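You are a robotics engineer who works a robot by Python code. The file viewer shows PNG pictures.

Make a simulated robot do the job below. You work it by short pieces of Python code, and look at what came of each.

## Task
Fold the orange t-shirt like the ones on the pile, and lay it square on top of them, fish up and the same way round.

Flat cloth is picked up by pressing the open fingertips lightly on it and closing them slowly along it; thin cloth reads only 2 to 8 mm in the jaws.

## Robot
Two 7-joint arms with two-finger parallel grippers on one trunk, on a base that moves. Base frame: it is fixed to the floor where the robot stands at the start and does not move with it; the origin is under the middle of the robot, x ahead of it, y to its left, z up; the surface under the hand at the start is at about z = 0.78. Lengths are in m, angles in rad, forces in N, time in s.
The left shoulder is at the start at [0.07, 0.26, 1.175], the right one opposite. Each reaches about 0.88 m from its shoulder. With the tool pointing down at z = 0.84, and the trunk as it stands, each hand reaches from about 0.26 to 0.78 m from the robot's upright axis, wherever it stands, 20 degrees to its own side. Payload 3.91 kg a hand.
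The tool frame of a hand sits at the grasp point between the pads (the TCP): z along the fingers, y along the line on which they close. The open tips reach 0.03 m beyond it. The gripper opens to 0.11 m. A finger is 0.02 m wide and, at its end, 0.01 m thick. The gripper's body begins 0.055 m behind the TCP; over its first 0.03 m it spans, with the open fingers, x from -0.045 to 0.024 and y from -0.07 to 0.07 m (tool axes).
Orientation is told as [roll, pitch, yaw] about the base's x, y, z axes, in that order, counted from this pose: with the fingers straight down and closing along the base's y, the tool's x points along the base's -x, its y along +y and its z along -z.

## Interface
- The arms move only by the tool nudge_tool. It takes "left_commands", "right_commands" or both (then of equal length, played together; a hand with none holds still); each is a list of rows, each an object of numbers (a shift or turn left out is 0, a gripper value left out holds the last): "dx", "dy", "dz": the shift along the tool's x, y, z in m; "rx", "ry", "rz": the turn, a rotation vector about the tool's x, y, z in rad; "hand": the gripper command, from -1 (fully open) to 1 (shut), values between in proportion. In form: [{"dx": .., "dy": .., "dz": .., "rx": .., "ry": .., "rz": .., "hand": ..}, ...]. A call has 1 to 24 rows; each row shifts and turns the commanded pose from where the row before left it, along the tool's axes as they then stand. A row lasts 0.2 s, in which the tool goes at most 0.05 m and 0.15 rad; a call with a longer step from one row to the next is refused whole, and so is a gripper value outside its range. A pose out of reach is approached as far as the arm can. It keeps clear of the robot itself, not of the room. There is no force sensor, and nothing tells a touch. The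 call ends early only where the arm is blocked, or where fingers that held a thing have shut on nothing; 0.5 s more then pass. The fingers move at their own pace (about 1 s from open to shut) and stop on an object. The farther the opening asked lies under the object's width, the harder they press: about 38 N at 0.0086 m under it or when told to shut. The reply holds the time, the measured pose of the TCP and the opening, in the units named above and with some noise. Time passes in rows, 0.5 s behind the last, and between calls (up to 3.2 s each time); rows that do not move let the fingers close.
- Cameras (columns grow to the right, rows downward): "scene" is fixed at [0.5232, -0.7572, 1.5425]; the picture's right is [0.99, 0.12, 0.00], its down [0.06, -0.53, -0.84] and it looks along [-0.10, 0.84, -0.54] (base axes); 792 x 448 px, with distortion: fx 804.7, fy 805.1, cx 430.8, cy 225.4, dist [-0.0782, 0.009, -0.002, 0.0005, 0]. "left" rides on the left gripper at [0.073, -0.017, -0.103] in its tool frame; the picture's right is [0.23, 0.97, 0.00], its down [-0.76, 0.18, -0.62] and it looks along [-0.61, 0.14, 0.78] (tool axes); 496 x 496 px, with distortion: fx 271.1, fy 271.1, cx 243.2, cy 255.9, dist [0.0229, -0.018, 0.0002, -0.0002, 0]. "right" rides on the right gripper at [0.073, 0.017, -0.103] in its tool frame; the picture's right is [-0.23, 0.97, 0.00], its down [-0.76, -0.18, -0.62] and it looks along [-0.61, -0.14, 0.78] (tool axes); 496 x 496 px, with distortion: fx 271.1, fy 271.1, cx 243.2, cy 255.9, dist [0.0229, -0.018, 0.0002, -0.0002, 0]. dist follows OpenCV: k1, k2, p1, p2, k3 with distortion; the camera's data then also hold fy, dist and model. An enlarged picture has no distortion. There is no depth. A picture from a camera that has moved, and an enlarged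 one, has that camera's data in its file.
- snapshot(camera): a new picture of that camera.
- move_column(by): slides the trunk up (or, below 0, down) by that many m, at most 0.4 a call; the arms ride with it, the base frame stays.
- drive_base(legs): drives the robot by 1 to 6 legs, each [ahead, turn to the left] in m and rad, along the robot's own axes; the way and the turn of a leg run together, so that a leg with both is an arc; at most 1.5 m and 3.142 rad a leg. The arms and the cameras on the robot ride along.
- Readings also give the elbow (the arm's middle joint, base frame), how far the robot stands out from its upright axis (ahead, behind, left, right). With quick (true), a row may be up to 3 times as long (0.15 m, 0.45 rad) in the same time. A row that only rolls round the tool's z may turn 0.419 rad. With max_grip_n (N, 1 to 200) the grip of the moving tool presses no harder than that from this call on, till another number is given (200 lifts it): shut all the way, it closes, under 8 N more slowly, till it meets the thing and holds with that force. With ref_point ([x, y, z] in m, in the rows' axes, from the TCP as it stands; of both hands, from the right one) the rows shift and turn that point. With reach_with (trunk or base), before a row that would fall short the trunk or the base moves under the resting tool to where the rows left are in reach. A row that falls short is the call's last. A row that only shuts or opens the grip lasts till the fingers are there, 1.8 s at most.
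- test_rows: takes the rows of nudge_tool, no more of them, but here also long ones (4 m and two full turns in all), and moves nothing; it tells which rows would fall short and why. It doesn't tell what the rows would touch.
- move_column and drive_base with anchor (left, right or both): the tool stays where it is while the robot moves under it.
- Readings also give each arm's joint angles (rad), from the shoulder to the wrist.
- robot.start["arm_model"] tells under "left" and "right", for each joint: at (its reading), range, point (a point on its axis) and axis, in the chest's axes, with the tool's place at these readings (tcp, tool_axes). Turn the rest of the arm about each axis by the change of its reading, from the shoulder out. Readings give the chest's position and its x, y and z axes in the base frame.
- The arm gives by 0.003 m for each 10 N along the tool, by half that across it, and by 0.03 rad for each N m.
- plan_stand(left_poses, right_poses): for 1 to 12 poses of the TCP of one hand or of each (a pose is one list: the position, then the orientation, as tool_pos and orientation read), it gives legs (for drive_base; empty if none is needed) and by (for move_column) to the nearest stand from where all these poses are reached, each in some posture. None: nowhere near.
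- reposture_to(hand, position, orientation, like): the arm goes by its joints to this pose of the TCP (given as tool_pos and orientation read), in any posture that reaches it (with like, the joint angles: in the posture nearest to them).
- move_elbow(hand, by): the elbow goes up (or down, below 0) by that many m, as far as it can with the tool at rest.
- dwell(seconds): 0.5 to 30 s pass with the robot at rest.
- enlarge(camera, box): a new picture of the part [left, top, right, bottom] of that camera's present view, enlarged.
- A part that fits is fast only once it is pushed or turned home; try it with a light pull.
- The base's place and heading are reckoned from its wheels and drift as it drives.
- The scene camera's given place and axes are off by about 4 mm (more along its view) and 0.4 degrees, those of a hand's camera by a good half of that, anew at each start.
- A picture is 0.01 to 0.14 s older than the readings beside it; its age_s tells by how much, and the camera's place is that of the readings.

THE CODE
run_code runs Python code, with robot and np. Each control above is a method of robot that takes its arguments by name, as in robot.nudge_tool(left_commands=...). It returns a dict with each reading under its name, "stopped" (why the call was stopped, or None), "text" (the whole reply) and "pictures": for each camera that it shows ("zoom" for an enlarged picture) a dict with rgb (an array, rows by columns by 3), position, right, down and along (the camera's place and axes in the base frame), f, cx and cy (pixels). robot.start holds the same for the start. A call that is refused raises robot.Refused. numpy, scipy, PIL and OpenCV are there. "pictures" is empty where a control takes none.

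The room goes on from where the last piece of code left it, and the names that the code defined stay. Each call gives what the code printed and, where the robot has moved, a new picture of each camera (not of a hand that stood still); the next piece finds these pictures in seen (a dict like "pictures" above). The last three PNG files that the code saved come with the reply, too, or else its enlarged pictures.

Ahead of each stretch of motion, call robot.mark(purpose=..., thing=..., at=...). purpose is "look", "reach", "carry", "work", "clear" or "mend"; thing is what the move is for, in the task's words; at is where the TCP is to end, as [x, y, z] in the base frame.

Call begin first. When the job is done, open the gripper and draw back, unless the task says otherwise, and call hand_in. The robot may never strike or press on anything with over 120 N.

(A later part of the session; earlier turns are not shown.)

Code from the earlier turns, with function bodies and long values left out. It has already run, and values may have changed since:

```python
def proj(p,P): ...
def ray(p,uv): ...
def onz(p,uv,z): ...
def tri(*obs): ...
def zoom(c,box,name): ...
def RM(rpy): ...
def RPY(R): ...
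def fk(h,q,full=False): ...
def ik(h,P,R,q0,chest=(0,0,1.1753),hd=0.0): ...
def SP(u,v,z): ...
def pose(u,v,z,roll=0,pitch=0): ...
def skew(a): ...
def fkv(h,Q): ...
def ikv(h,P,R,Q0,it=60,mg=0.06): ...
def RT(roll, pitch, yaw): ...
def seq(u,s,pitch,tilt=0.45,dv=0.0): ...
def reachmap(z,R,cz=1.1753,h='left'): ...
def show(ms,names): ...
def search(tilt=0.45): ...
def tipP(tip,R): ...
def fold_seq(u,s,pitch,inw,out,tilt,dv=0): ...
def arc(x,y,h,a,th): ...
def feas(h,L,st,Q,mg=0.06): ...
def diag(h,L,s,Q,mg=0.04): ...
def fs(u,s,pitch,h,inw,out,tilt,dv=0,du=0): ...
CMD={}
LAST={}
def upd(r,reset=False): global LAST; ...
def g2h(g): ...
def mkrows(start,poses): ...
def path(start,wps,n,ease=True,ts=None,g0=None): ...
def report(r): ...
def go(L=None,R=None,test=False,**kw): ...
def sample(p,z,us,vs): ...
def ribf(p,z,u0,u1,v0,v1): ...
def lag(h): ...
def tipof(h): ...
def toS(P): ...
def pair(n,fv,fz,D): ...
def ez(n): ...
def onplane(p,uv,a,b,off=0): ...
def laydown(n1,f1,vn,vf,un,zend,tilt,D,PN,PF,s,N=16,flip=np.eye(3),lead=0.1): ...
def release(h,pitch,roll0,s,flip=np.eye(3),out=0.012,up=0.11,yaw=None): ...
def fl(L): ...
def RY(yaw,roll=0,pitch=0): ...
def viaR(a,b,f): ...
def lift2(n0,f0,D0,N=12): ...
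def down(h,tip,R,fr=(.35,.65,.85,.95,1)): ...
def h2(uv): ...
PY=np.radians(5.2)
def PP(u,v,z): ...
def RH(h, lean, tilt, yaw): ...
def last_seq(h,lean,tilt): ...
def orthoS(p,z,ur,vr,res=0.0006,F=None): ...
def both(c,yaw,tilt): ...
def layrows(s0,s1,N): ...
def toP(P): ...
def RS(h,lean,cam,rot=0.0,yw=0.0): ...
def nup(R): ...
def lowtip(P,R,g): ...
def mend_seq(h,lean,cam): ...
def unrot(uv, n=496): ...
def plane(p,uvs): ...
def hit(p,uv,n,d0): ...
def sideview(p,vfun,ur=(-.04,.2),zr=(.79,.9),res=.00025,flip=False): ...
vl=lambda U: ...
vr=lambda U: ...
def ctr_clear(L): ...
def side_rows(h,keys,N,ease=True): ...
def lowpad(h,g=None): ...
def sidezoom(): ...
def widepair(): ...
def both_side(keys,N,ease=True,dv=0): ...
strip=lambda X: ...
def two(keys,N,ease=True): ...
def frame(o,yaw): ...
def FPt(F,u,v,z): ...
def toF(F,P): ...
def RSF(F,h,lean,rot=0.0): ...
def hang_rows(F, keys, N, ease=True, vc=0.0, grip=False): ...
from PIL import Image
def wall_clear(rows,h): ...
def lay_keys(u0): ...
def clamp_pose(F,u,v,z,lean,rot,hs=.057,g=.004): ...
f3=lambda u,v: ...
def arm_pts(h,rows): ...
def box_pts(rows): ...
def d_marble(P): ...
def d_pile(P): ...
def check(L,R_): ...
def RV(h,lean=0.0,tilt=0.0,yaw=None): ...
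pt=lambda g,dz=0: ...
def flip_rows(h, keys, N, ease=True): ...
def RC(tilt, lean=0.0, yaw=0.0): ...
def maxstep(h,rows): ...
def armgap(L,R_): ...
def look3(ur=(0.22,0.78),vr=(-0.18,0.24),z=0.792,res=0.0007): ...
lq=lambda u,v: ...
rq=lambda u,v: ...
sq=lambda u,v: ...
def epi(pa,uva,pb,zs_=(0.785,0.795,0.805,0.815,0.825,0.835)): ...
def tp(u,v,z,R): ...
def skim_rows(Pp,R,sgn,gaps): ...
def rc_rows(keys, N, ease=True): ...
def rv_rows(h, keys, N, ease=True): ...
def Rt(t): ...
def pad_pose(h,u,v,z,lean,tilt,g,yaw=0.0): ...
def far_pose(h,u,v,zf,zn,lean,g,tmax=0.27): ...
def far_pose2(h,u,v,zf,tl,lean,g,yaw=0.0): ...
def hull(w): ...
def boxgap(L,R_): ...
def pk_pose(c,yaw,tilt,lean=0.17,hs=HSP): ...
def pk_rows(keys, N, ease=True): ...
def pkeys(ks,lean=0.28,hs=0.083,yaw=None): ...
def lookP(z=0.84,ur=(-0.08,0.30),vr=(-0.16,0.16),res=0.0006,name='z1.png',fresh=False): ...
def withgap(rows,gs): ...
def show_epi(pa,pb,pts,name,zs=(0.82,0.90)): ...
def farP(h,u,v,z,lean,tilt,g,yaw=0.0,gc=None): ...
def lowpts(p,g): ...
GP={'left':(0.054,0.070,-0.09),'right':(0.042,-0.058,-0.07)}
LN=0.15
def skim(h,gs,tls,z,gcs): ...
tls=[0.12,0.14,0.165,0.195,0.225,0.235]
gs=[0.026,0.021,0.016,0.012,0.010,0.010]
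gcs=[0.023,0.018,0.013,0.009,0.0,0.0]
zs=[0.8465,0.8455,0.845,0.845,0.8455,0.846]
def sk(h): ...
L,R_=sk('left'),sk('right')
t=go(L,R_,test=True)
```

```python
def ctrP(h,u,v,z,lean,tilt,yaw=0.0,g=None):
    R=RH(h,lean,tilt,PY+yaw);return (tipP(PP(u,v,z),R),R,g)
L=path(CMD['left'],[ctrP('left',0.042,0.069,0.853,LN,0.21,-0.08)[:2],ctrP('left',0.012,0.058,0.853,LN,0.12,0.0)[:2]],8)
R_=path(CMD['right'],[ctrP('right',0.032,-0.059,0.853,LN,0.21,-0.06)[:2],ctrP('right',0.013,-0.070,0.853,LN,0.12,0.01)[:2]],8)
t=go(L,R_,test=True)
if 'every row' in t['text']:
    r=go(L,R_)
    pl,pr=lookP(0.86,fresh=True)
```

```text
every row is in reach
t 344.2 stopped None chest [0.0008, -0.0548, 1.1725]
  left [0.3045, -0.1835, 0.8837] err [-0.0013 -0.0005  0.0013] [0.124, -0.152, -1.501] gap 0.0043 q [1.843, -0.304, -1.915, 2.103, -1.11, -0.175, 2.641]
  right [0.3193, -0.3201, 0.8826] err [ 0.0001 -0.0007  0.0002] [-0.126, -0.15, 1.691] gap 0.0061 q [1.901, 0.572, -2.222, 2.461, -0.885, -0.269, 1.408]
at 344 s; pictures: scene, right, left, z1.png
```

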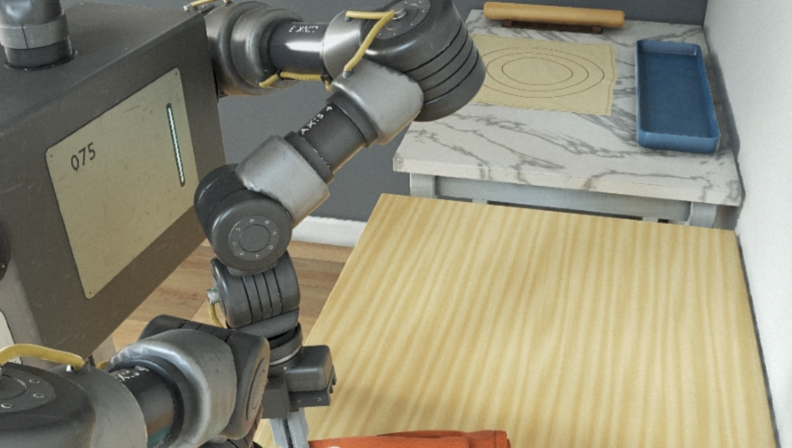

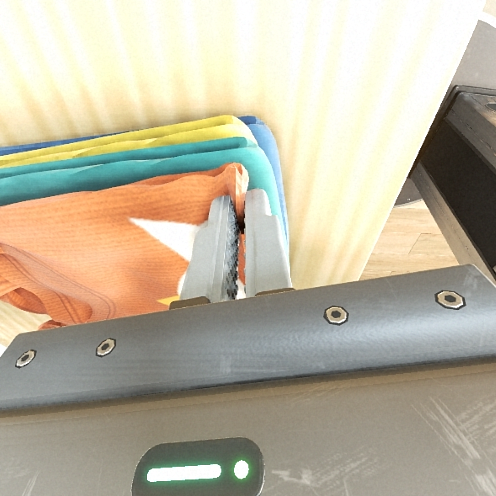

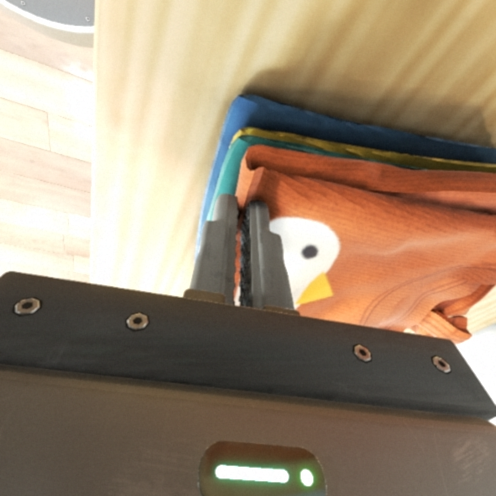

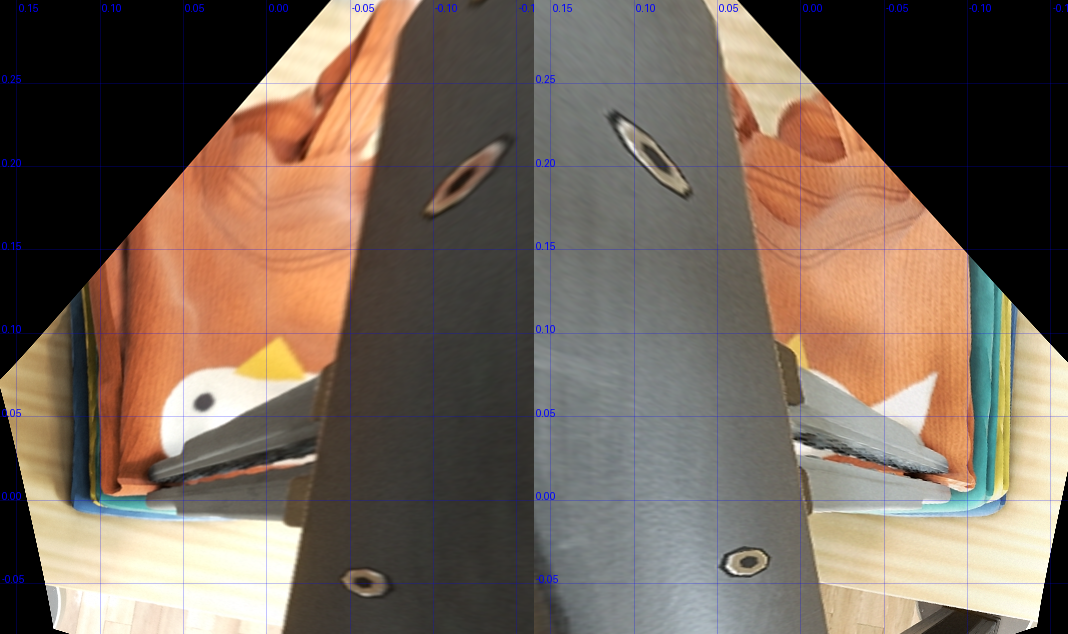

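```python
p1=zoom('scene',[290,390,530,448],'z1');p2=zoom('left',[216,90,496,370],'z2');p3=zoom('right',[0,90,280,370],'z3')
for z in (0.835,0.845,0.855):print(z,[np.round(toP(P),3) for P in onz(seen['scene'],[(506,432),(509,445),(470,431),(400,433),(310,440)],z)])
```

```text
0.835 [array([0.244, 0.135, 0.835]), array([0.246, 0.115, 0.835]), array([0.202, 0.136, 0.835]), array([0.12 , 0.131, 0.835]), array([0.016, 0.117, 0.835])]
0.845 [array([0.243, 0.126, 0.845]), array([0.245, 0.106, 0.845]), array([0.201, 0.127, 0.845]), array([0.12 , 0.121, 0.845]), array([0.018, 0.107, 0.845])]
0.855 [array([0.242, 0.117, 0.855]), array([0.244, 0.097, 0.855]), array([0.201, 0.117, 0.855]), array([0.121, 0.112, 0.855]), array([0.02 , 0.098, 0.855])]
at 344 s; pictures: z1.png, z2.png, z3.png
```

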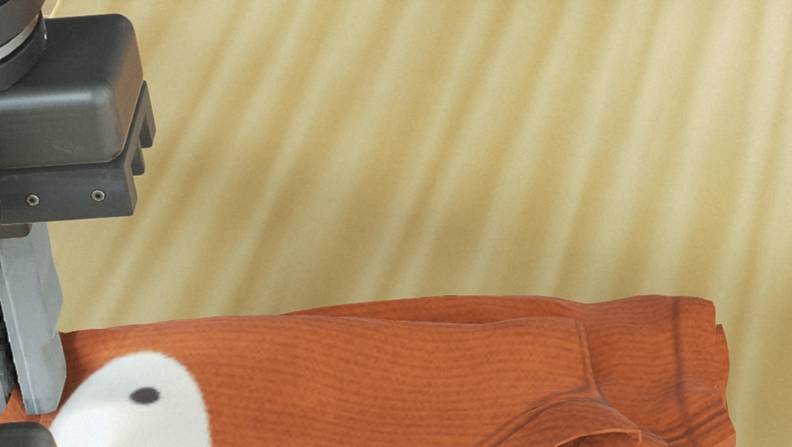

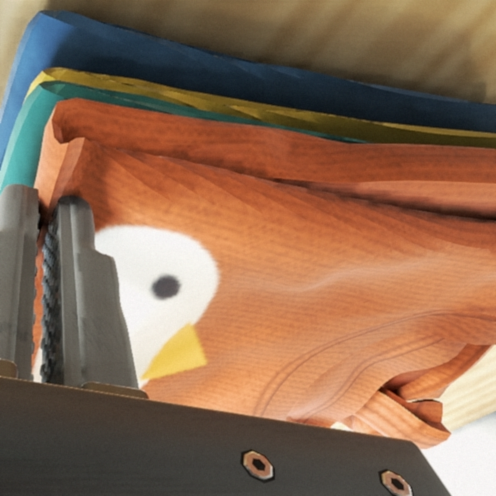

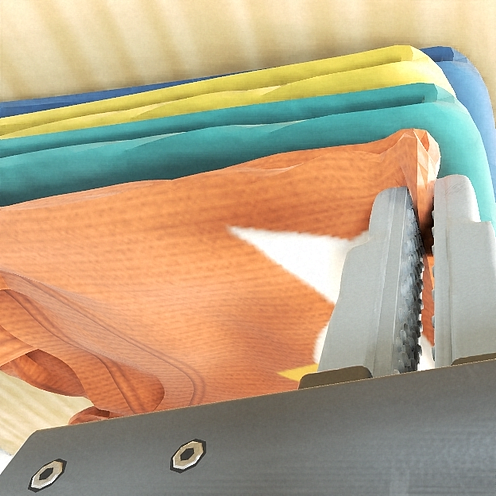

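```python
L=path(CMD['left'],[ctrP('left',0.004,0.058,0.857,LN,0.07,0.0,0.022),ctrP('left',0.002,0.060,0.875,LN,0.02,0.01,0.03),ctrP('left',0.03,0.072,0.97,0.22,-0.03,0.04,0.05),ctrP('left',0.11,0.081,1.05,0.28,0.0,0.06,0.06)],13,ts=[0,0.2,0.33,0.68,1],g0=0.02)
R_=path(CMD['right'],[ctrP('right',0.006,-0.070,0.857,LN,0.07,0.01,0.022),ctrP('right',0.004,-0.071,0.875,LN,0.02,0.01,0.03),ctrP('right',0.03,-0.081,0.97,0.22,-0.03,0.0,0.05),ctrP('right',0.11,-0.089,1.05,0.28,0.0,0.0,0.06)],13,ts=[0,0.2,0.33,0.68,1],g0=0.02)
L=[(CMD['left'][0],CMD['left'][1],0.016)]+L;R_=[(CMD['right'][0],CMD['right'][1],0.016)]+R_
print(maxstep('left',L),maxstep('right',R_),ctr_clear(R_))
t=go(L,R_,test=True)
if 'every row' in t['text']:
    robot.mark(purpose='clear',thing='orange t-shirt',at=[float(x) for x in np.round(R_[-1][0],3)])
    r=go(L,R_)
    pl,pr=lookP(0.85,fresh=True)
    p2=zoom('left',[90,0,390,300],'z2');p3=zoom('right',[90,0,390,300],'z3')
```

```text
(np.float64(0.03), np.float64(0.03)) (np.float64(0.03), np.float64(0.03)) 0.293
every row is in reach
t 352.4 stopped None chest [0.0009, -0.0548, 1.1729]
  left [0.4021, -0.1478, 1.0798] err [-0.0019 -0.0006  0.001 ] [0.002, -0.279, -1.421] gap 0.0583 q [2.128, 0.168, -1.667, 2.058, -1.079, 0.29, 2.36]
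  right [0.4213, -0.3335, 1.0791] err [-0.0001 -0.0006  0.0003] [0.005, -0.278, 1.665] gap 0.0583 q [2.283, 0.604, -2.087, 1.991, -0.976, 0.62, 1.176]
at 352 s; pictures: scene, right, left, z1.png, z2.png, z3.png
```

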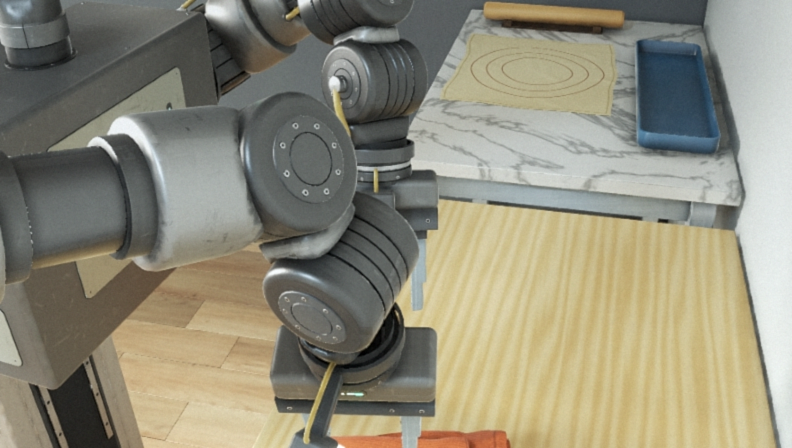

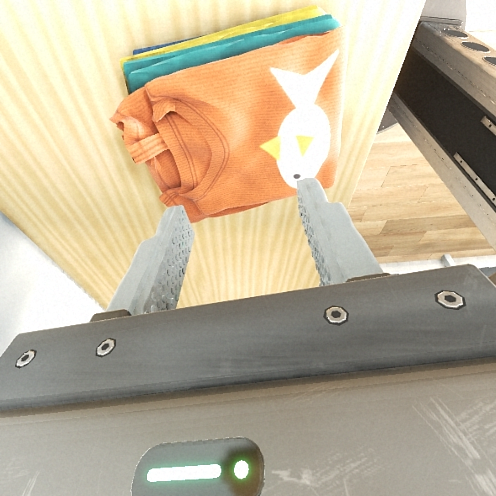

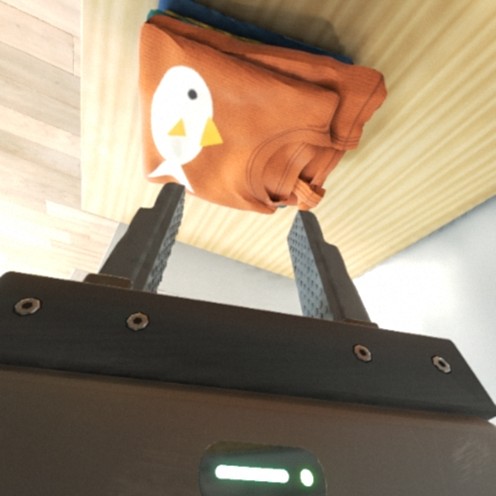

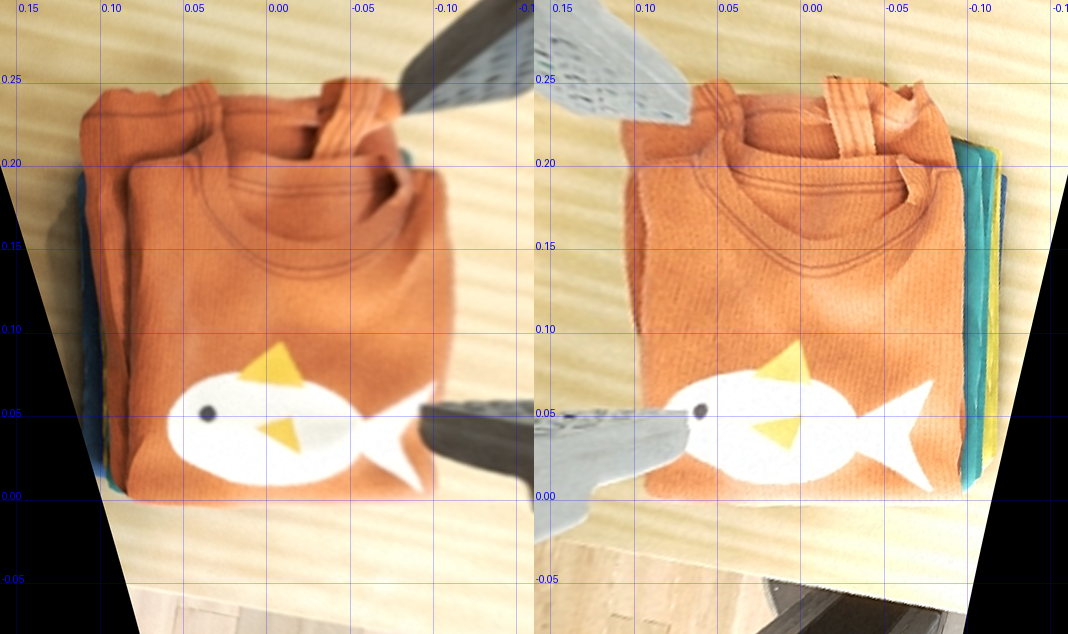

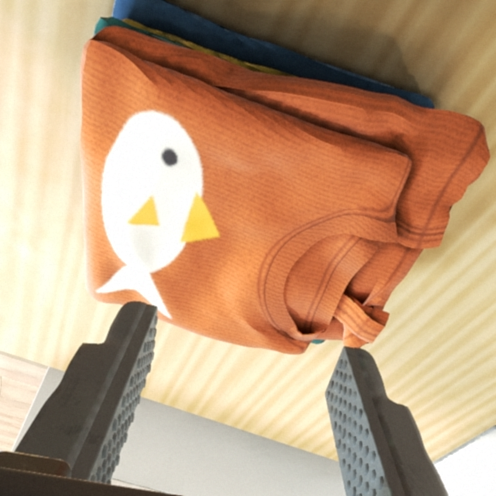

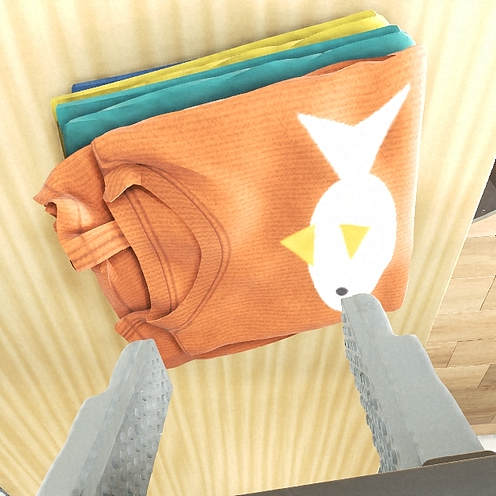

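```python
for n,a,b in (('eye',(169,157),(342,292)),('fin tip',(219,236),(279,242)),('tail up',(171,319),(297,113)),('tail low',(95,292),(410,83)),('neck front',(284,300),(201,245))):
    X,e=tri((p2,a),(p3,b));print(n,np.round(toP(X),3),np.round(e,1))
p4=zoom('left',[230,40,410,220],'z2');p5=zoom('right',[90,50,270,230],'z3')
show_epi(p4,p5,[(300,135),(345,265),(260,420),(255,410),(130,470),(425,100),(300,290)],'z1.png')
```

```text
eye [0.055 0.045 0.87 ] [1.1 0.7]
fin tip [ 0.096 -0.003  0.859] [1.2 1.1]
tail up [ 0.073 -0.086  0.868] [0.5 0.7]
tail low [ 0.008 -0.083  0.862] [0.6 0.7]
neck front [ 0.151 -0.027  0.879] [3.4 3.9]
at 352 s; pictures: z2.png, z3.png, z1.png
```

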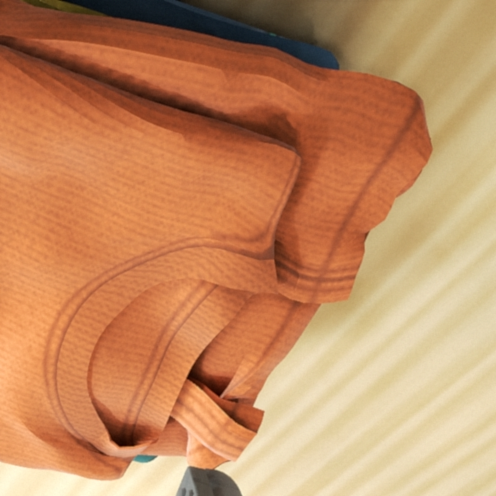

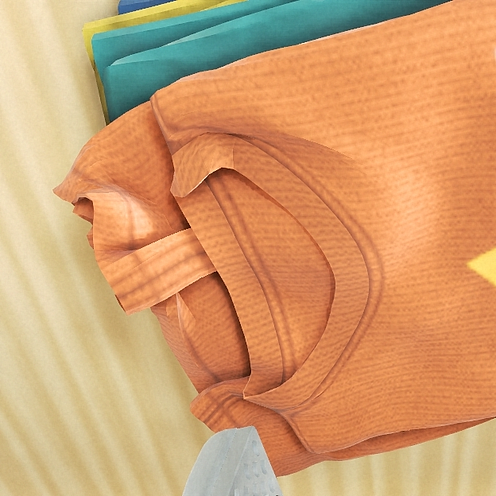

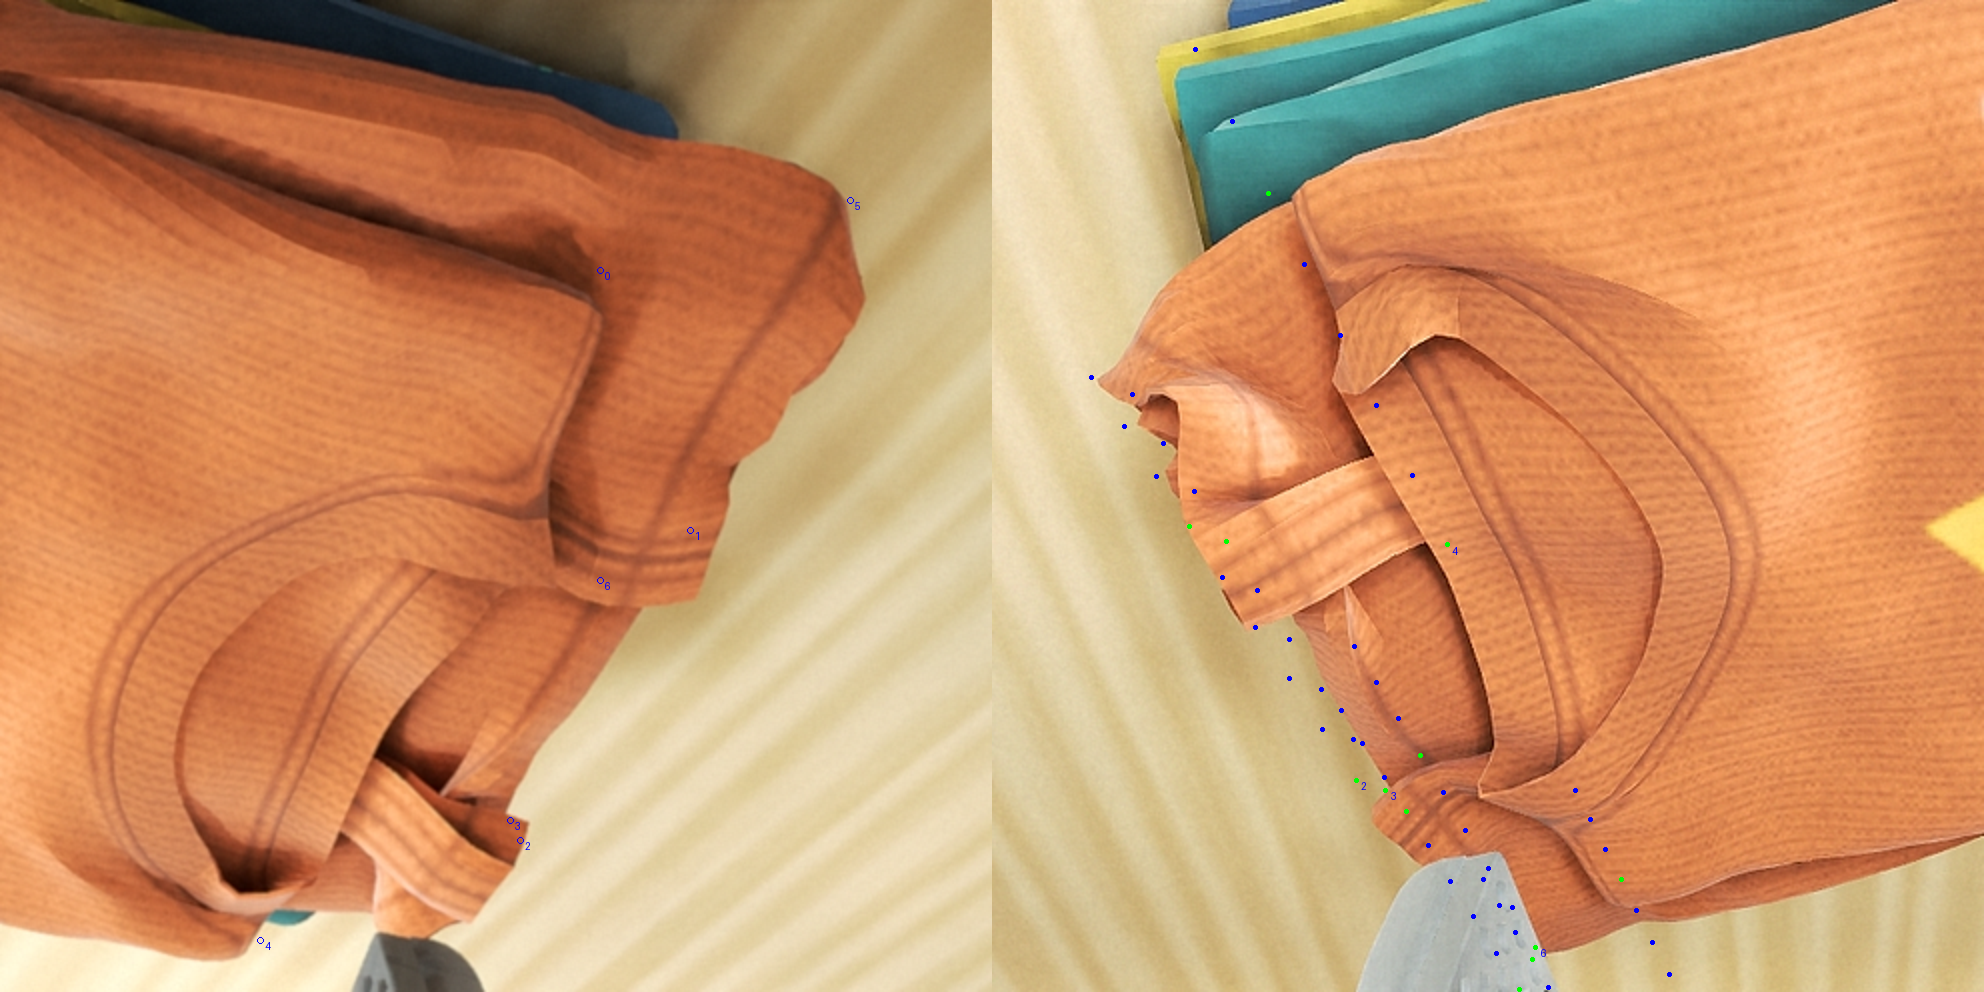

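```python
for n,a,b in (('L shoulder',(299,156),(311,452)),('L collar tip',(277,290),(245,397)),('R shoulder',(123,476),(153,97)),('R collar tip',(150,447),(176,196)),('tab',(258,433),(125,312)),('tab2',(237,460),(100,266)),('L flap end',(349,299),(191,410)),('L collar seam',(272,243),(290,415))):
    X,e=tri((p4,a),(p5,b));print(n,np.round(toP(X),3),np.round(e,1))
for z in (0.82,0.83,0.84): print(z,[np.round(toP(P),3) for P in onz(p5,[(108,66),(110,120),(130,55)],z)],[np.round(toP(P),3) for P in onz(p4,[(143,460),(422,100),(432,150)],z)])
```

```text
L shoulder [0.197 0.084 0.861] [2.2 1.4]
L collar tip [0.216 0.036 0.865] [0.2 0.1]
R shoulder [ 0.197 -0.095  0.855] [2.3 3.8]
R collar tip [ 0.201 -0.064  0.863] [0.7 0.9]
tab [ 0.242 -0.029  0.875] [0.6 0.8]
tab2 [ 0.241 -0.049  0.873] [1.3 1.7]
L flap end [0.247 0.04  0.861] [1.4 1.2]
L collar seam [0.201 0.054 0.865] [5.2 4.1]
0.82 [array([ 0.219, -0.098,  0.82 ]), array([ 0.228, -0.08 ,  0.82 ]), array([ 0.208, -0.099,  0.82 ])] [array([ 0.218, -0.112,  0.82 ]), array([0.246, 0.103, 0.82 ]), array([0.262, 0.089, 0.82 ])]
0.83 [array([ 0.215, -0.101,  0.83 ]), array([ 0.224, -0.084,  0.83 ]), array([ 0.205, -0.102,  0.83 ])] [array([ 0.214, -0.103,  0.83 ]), array([0.241, 0.105, 0.83 ]), array([0.257, 0.091, 0.83 ])]
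0.84 [array([ 0.211, -0.104,  0.84 ]), array([ 0.22 , -0.087,  0.84 ]), array([ 0.202, -0.105,  0.84 ])] [array([ 0.21 , -0.094,  0.84 ]), array([0.236, 0.108, 0.84 ]), array([0.252, 0.094, 0.84 ])]
at 352 s; pictures: none, as the robot has not moved
```

```python
SP={'left':(0.168,0.064),'right':(0.165,-0.078)}
A={}
for h in SP:
    u,v=SP[h]
    A[h]=path(CMD[h],[ctrP(h,u-0.012,v+(0.006 if h=='left' else -0.004),0.94,0.18,-0.02,0.02,0.012),ctrP(h,u,v,0.875,0.12,-0.03,0.0,0.012),ctrP(h,u,v,0.846,0.12,-0.03,0.0,0.012)],12,ts=[0,0.42,0.75,1],g0=0.058)
L,R_=A['left'],A['right']
print(maxstep('left',L),maxstep('right',R_),ctr_clear(R_),armgap(L,R_));check(L,R_)
t=go(L,R_,test=True)
if 'every row' in t['text']:
    robot.mark(purpose='mend',thing='orange t-shirt',at=[float(x) for x in np.round(R_[-1][0],3)])
    r=go(L,R_)
    pl,pr=lookP(0.85,fresh=True)
```

```text
(np.float64(0.026), np.float64(0.026)) (np.float64(0.025), np.float64(0.025)) 0.313 {'arm': np.float64(0.078), 'box': np.float64(0.068), 'camL': np.float64(0.182), 'camR': np.float64(0.181), 'boxarm': np.float64(0.085)}
left: ik 0.0000 marble arm 0.493 box 0.624 | pile arm 0.107 box 0.087 | table arm 0.163 box 0.143 | wall 0.307
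right: ik 0.0000 marble arm 0.785 box 0.766 | pile arm 0.107 box 0.088 | table arm 0.163 box 0.143 | wall 0.283
every row is in reach
t 355.2 stopped None chest [-0.0004, -0.0544, 1.1731]
  left [0.463, -0.1646, 0.8801] err [-0.0021 -0.0012  0.0043] [-0.023, -0.12, -1.475] gap 0.0115 q [1.768, -0.005, -1.979, 1.691, -1.021, 0.122, 1.993]
  right [0.4755, -0.3124, 0.879] err [-0.0001 -0.0002  0.0032] [0.024, -0.121, 1.663] gap 0.0115 q [1.85, 0.363, -2.178, 1.761, -0.932, 0.244, 1.096]
at 355 s; pictures: scene, right, left, z1.png
```

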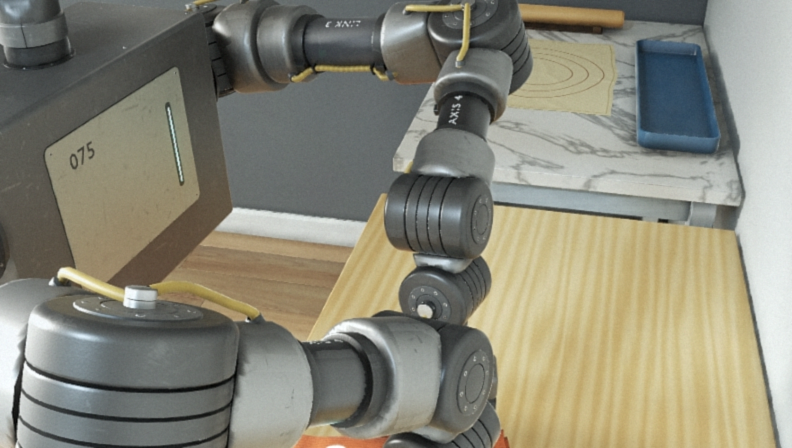

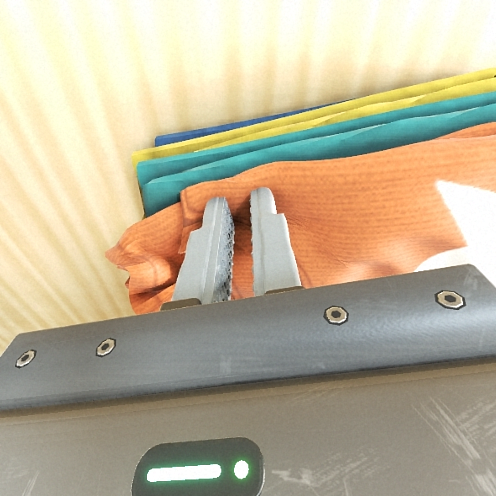

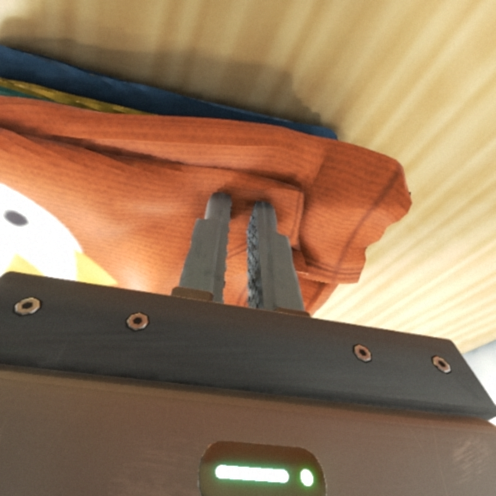

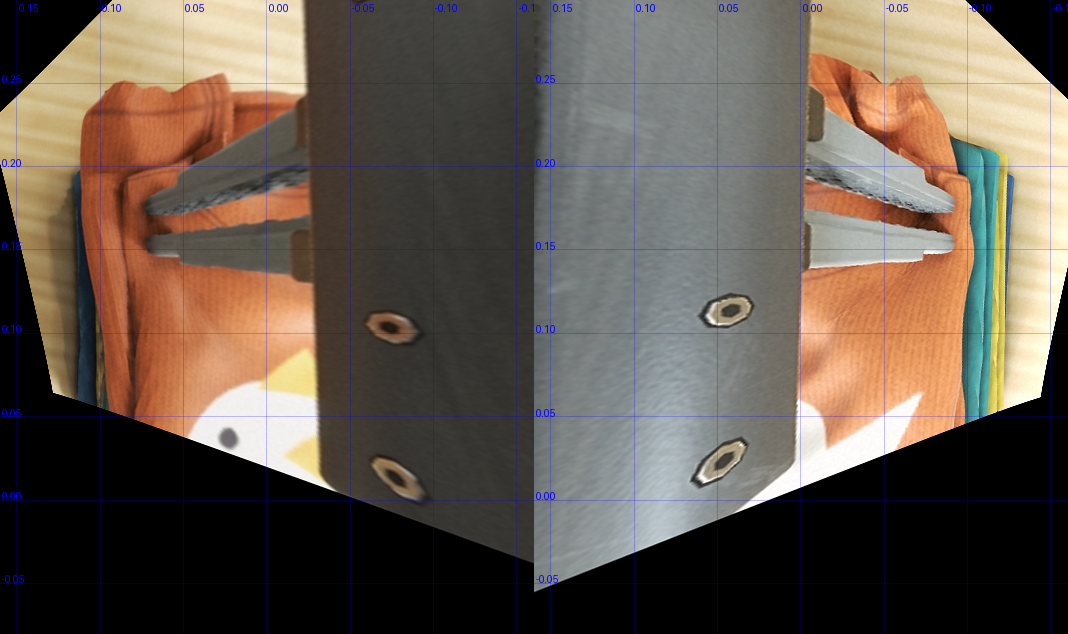

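```python
def stroke(dus,zs):
    o=[]
    for h in ('left','right'):
        u,v=SP[h];o.append([ctrP(h,u+d,v,z+(0.0005 if h=='left' else 0),0.12,-0.03) for d,z in zip(dus,zs)])
    return o
L,R_=stroke([0.0005,0.003,0.007,0.011],[0.8475,0.8478,0.8477,0.8476])
r=go(L,R_)
pl,pr=lookP(0.85,fresh=True)
```

```text
t 356.3 stopped None chest [-0.0007, -0.0546, 1.1728]
  left [0.4719, -0.164, 0.8811] err [-0.0041 -0.0016  0.0032] [-0.03, -0.122, -1.475] gap 0.0115 q [1.768, 0.003, -1.983, 1.662, -1.019, 0.143, 1.96]
  right [0.4841, -0.3117, 0.8795] err [-0.0025 -0.0005  0.0021] [0.031, -0.12, 1.662] gap 0.0115 q [1.847, 0.346, -2.178, 1.717, -0.939, 0.271, 1.075]
at 356 s; pictures: scene, right, left, z1.png
```

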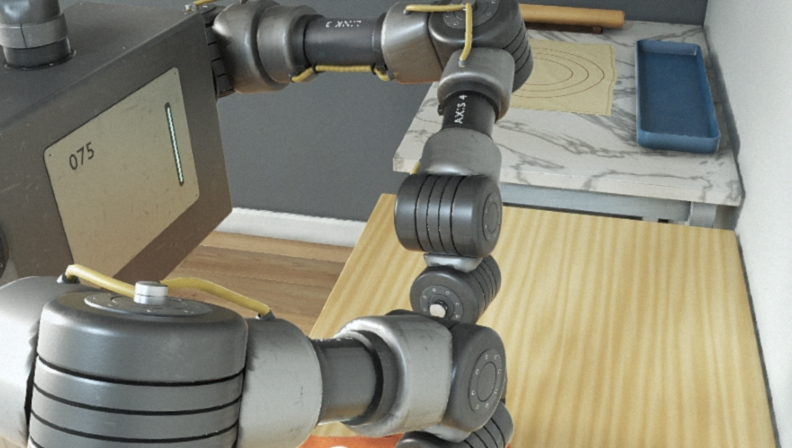

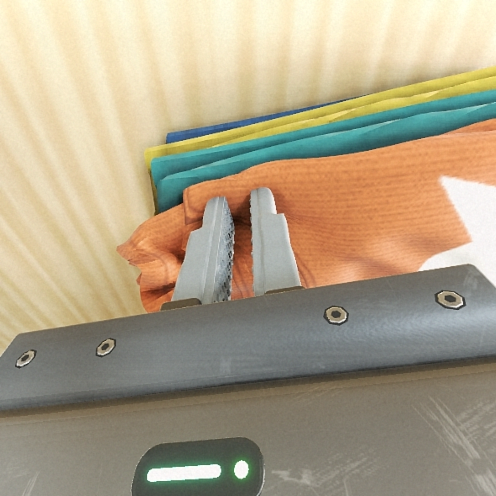

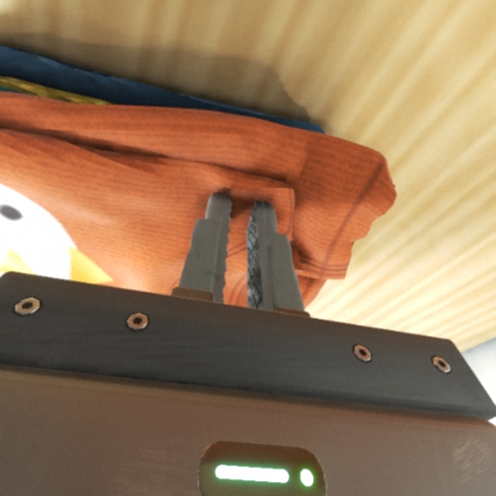

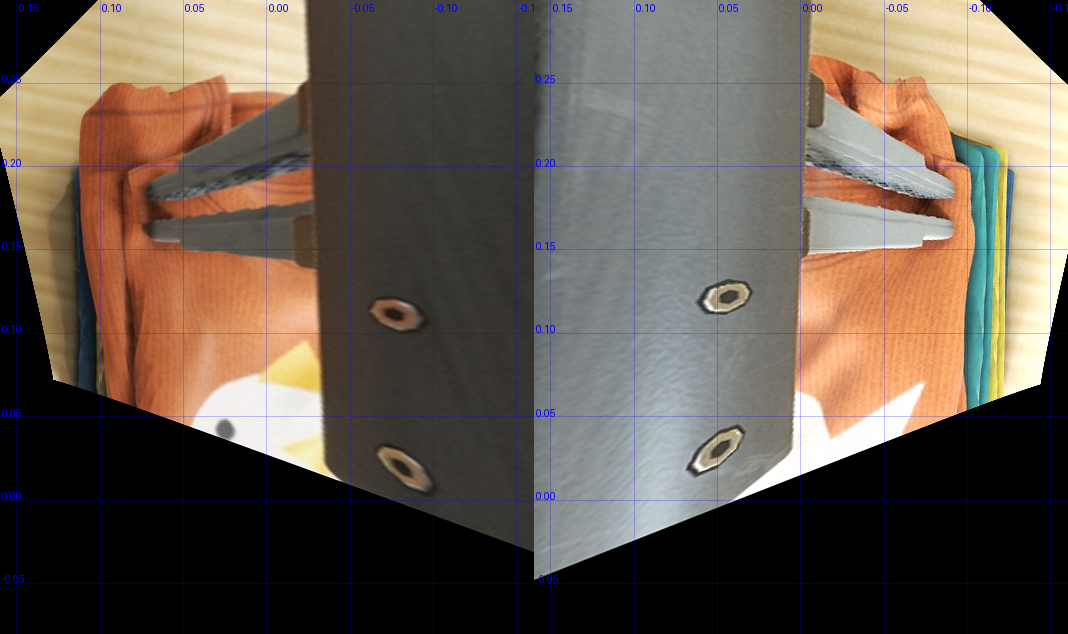

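```python
L,R_=stroke([0.015,0.020,0.025,0.028],[0.8475,0.8473,0.8471,0.847])
r=go(L,R_)
pl,pr=lookP(0.85,fresh=True)
```

```text
t 357.5 stopped None chest [-0.0005, -0.0546, 1.1728]
  left [0.4885, -0.1622, 0.8806] err [-0.0045 -0.0014  0.0033] [-0.031, -0.12, -1.475] gap 0.0115 q [1.765, 0.009, -1.993, 1.609, -1.018, 0.169, 1.906]
  right [0.5021, -0.3105, 0.8788] err [-0.0014 -0.0008  0.002 ] [0.031, -0.12, 1.662] gap 0.0119 q [1.834, 0.316, -2.18, 1.635, -0.942, 0.307, 1.038]
at 358 s; pictures: scene, right, left, z1.png
```

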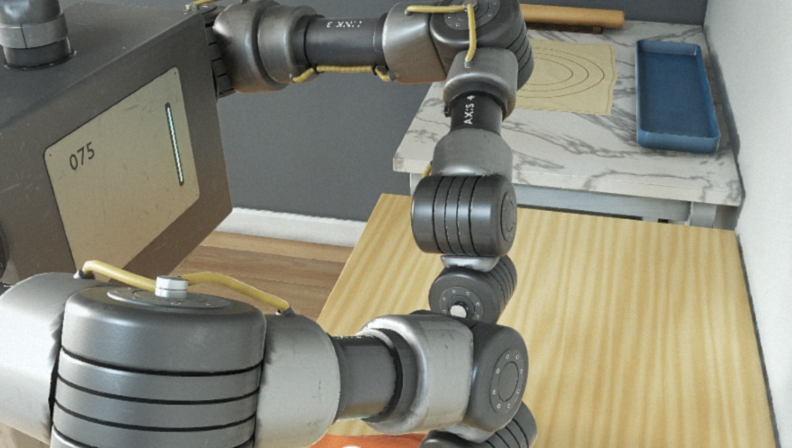

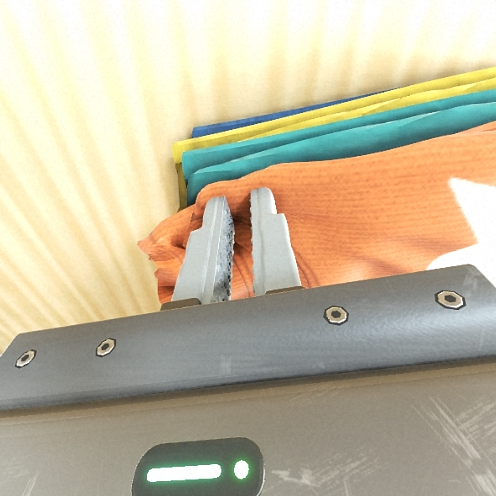

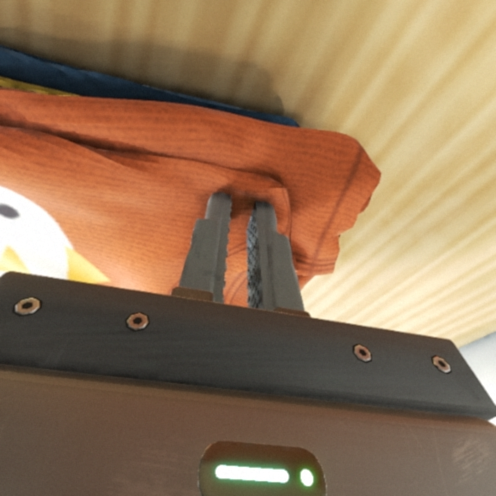

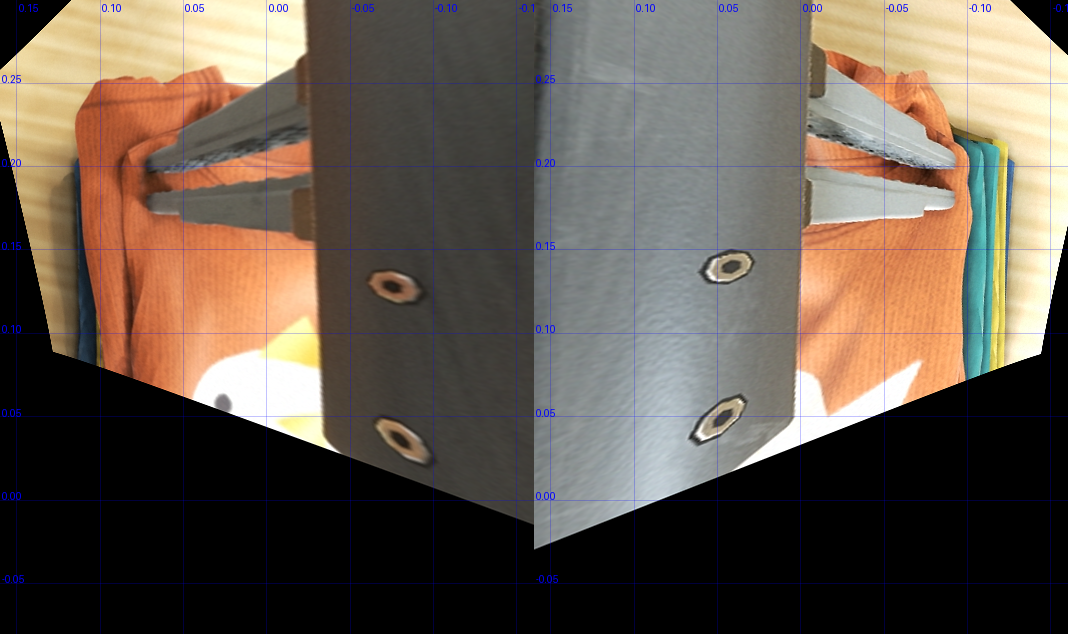

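```python
A={}
for h,s in (('left',1),('right',-1)):
    u,v=SP[h];u+=0.026
    A[h]=path(CMD[h],[ctrP(h,u,v,0.88,0.12,-0.03,0.0,0.014),ctrP(h,u-0.015,v+s*0.006,0.97,0.2,-0.02,0.03 if s>0 else 0,0.05),ctrP(h,0.12,-0.004+s*0.085,1.07,0.28,0.0,0.06 if s>0 else 0,0.10)],11,ts=[0,0.22,0.58,1],g0=0.012)
L,R_=A['left'],A['right']
print(maxstep('left',L),maxstep('right',R_),ctr_clear(R_))
t=go(L,R_,test=True)
if 'every row' in t['text']:
    robot.mark(purpose='clear',thing='orange t-shirt',at=[float(x) for x in np.round(R_[-1][0],3)])
    r=go(L,R_)
    pl,pr=lookP(0.85,fresh=True)
    p2=zoom('left',[90,0,390,300],'z2');p3=zoom('right',[90,0,390,300],'z3')
```

```text
(np.float64(0.031), np.float64(0.027)) (np.float64(0.031), np.float64(0.025)) 0.32
every row is in reach
t 360.4 stopped None chest [0.0016, -0.0548, 1.1736]
  left [0.4123, -0.1472, 1.0996] err [-0.0016 -0.0009  0.0008] [0.005, -0.279, -1.422] gap 0.1001 q [2.155, 0.18, -1.655, 2.014, -1.098, 0.342, 2.316]
  right [0.4318, -0.3332, 1.0984] err [ 0.0005 -0.0012 -0.0004] [-0.002, -0.279, 1.665] gap 0.1004 q [2.253, 0.604, -1.988, 1.929, -1.084, 0.651, 1.131]
at 360 s; pictures: scene, right, left, z1.png, z2.png, z3.png
```

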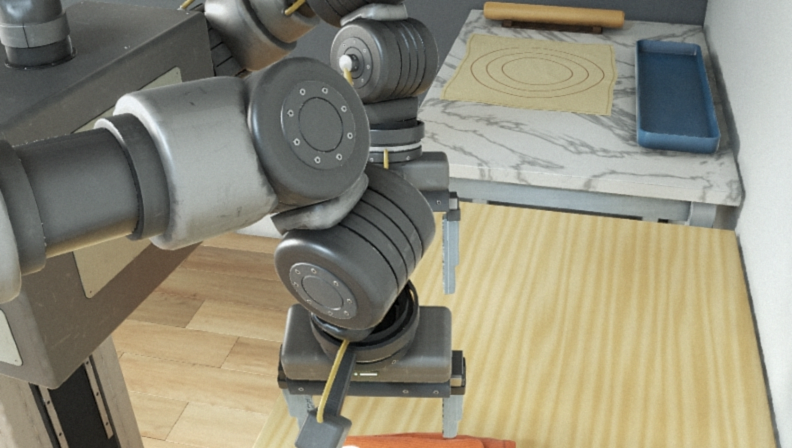

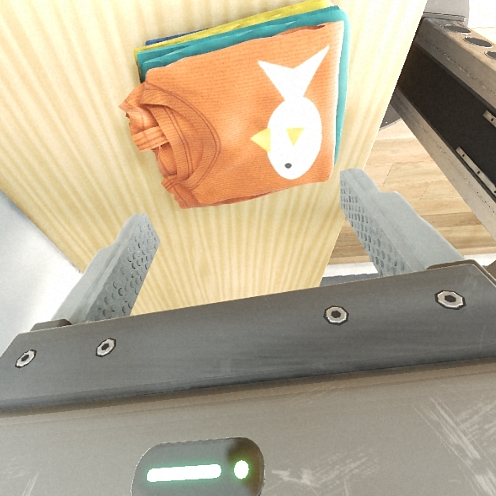

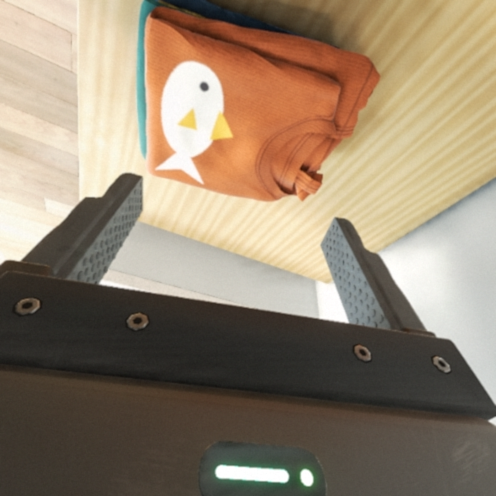

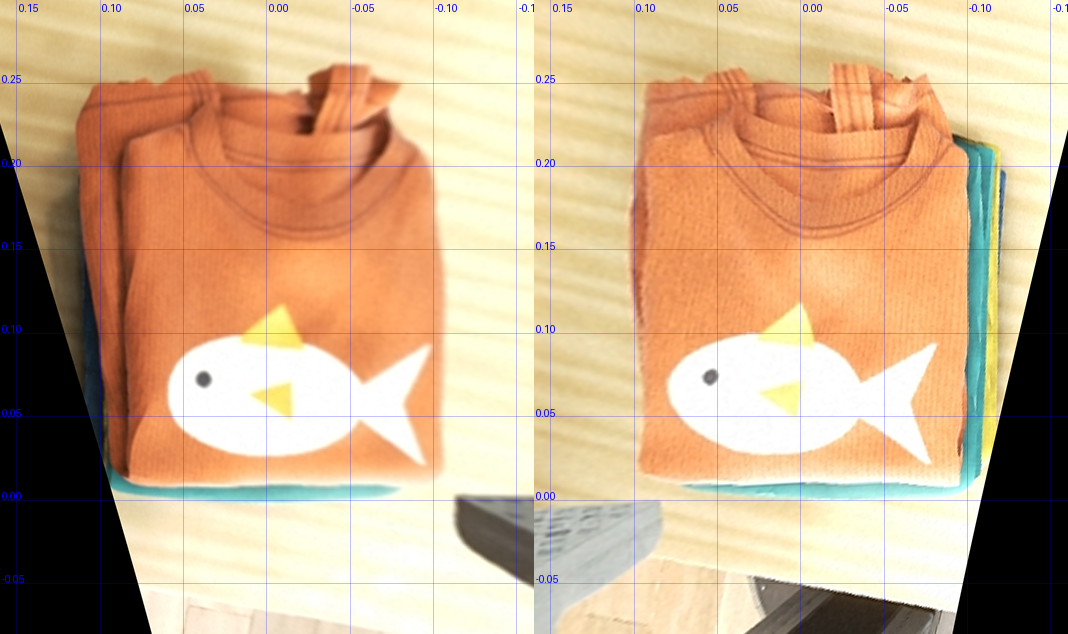

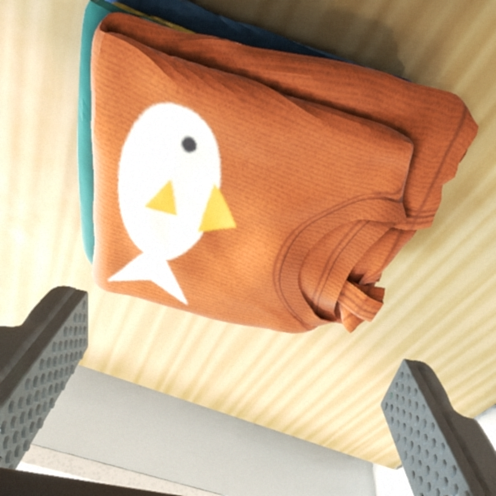

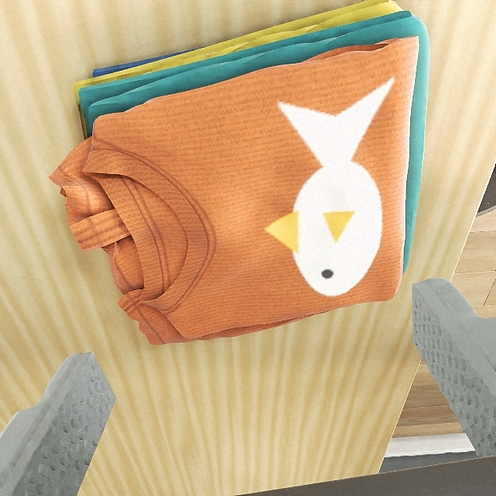

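```python
F={}
for n,a,b in (('eye',(188,144),(327,273)),('fin tip',(235,227),(264,229)),('tail up',(188,305),(277,100)),('tail low',(106,282),(393,77)),('L shoulder',(412,143),(152,342)),('R shoulder',(305,332),(96,120))):
    X,e=tri((p2,a),(p3,b));F[n]=toP(X);print(n,np.round(F[n],3),np.round(e,1))
d=F['tail up']/2+F['tail low']/2-F['eye'];print('fish axis deg',np.degrees(np.arctan2(d[0],-d[1])),'teal',np.degrees(np.arctan2((0.107+0.04)/2-0.081,0.052+0.075)))
pl,pr=lookP(0.85,fresh=True)
p=robot.snapshot(camera='scene')['pictures']['scene'];Image.fromarray(p['rgb']).save('z2.png')
```

```text
eye [0.074 0.044 0.863] [1.3 1. ]
fin tip [ 0.118 -0.005  0.859] [0.8 0.8]
tail up [ 0.095 -0.087  0.864] [0.4 0.6]
tail low [ 0.025 -0.083  0.866] [1.4 2. ]
L shoulder [0.23  0.082 0.854] [23.5 16.5]
R shoulder [ 0.209 -0.097  0.846] [0.9 1.3]
fish axis deg -6.3452677976485665 teal -3.3796837833226827
at 360 s; pictures: z1.png, z2.png
```

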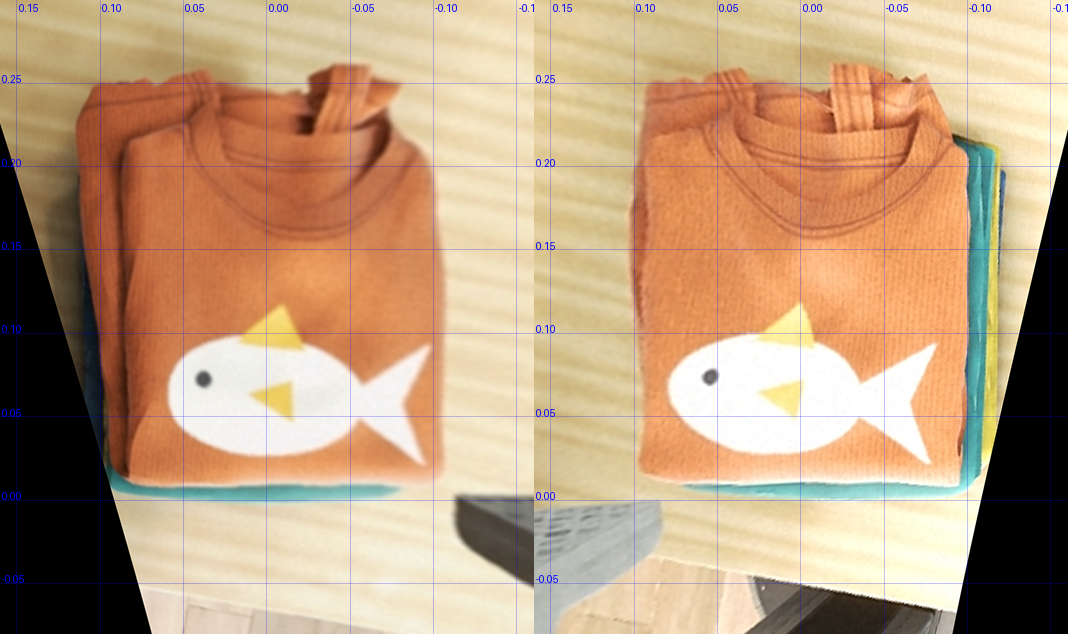

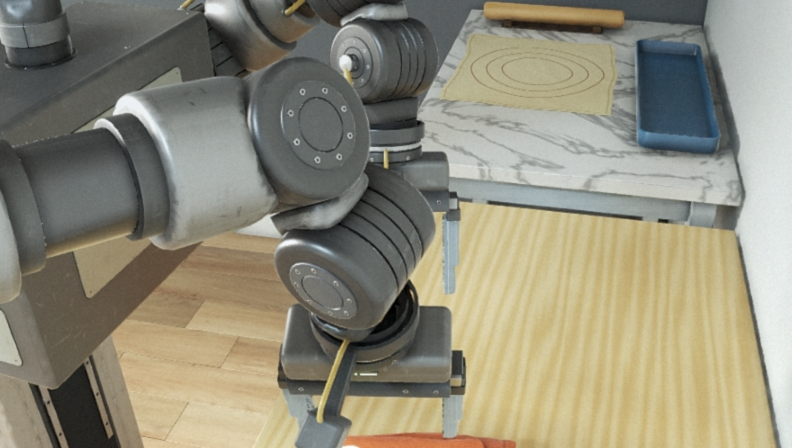

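Request:
hand_in()

```text
Handed in.
```

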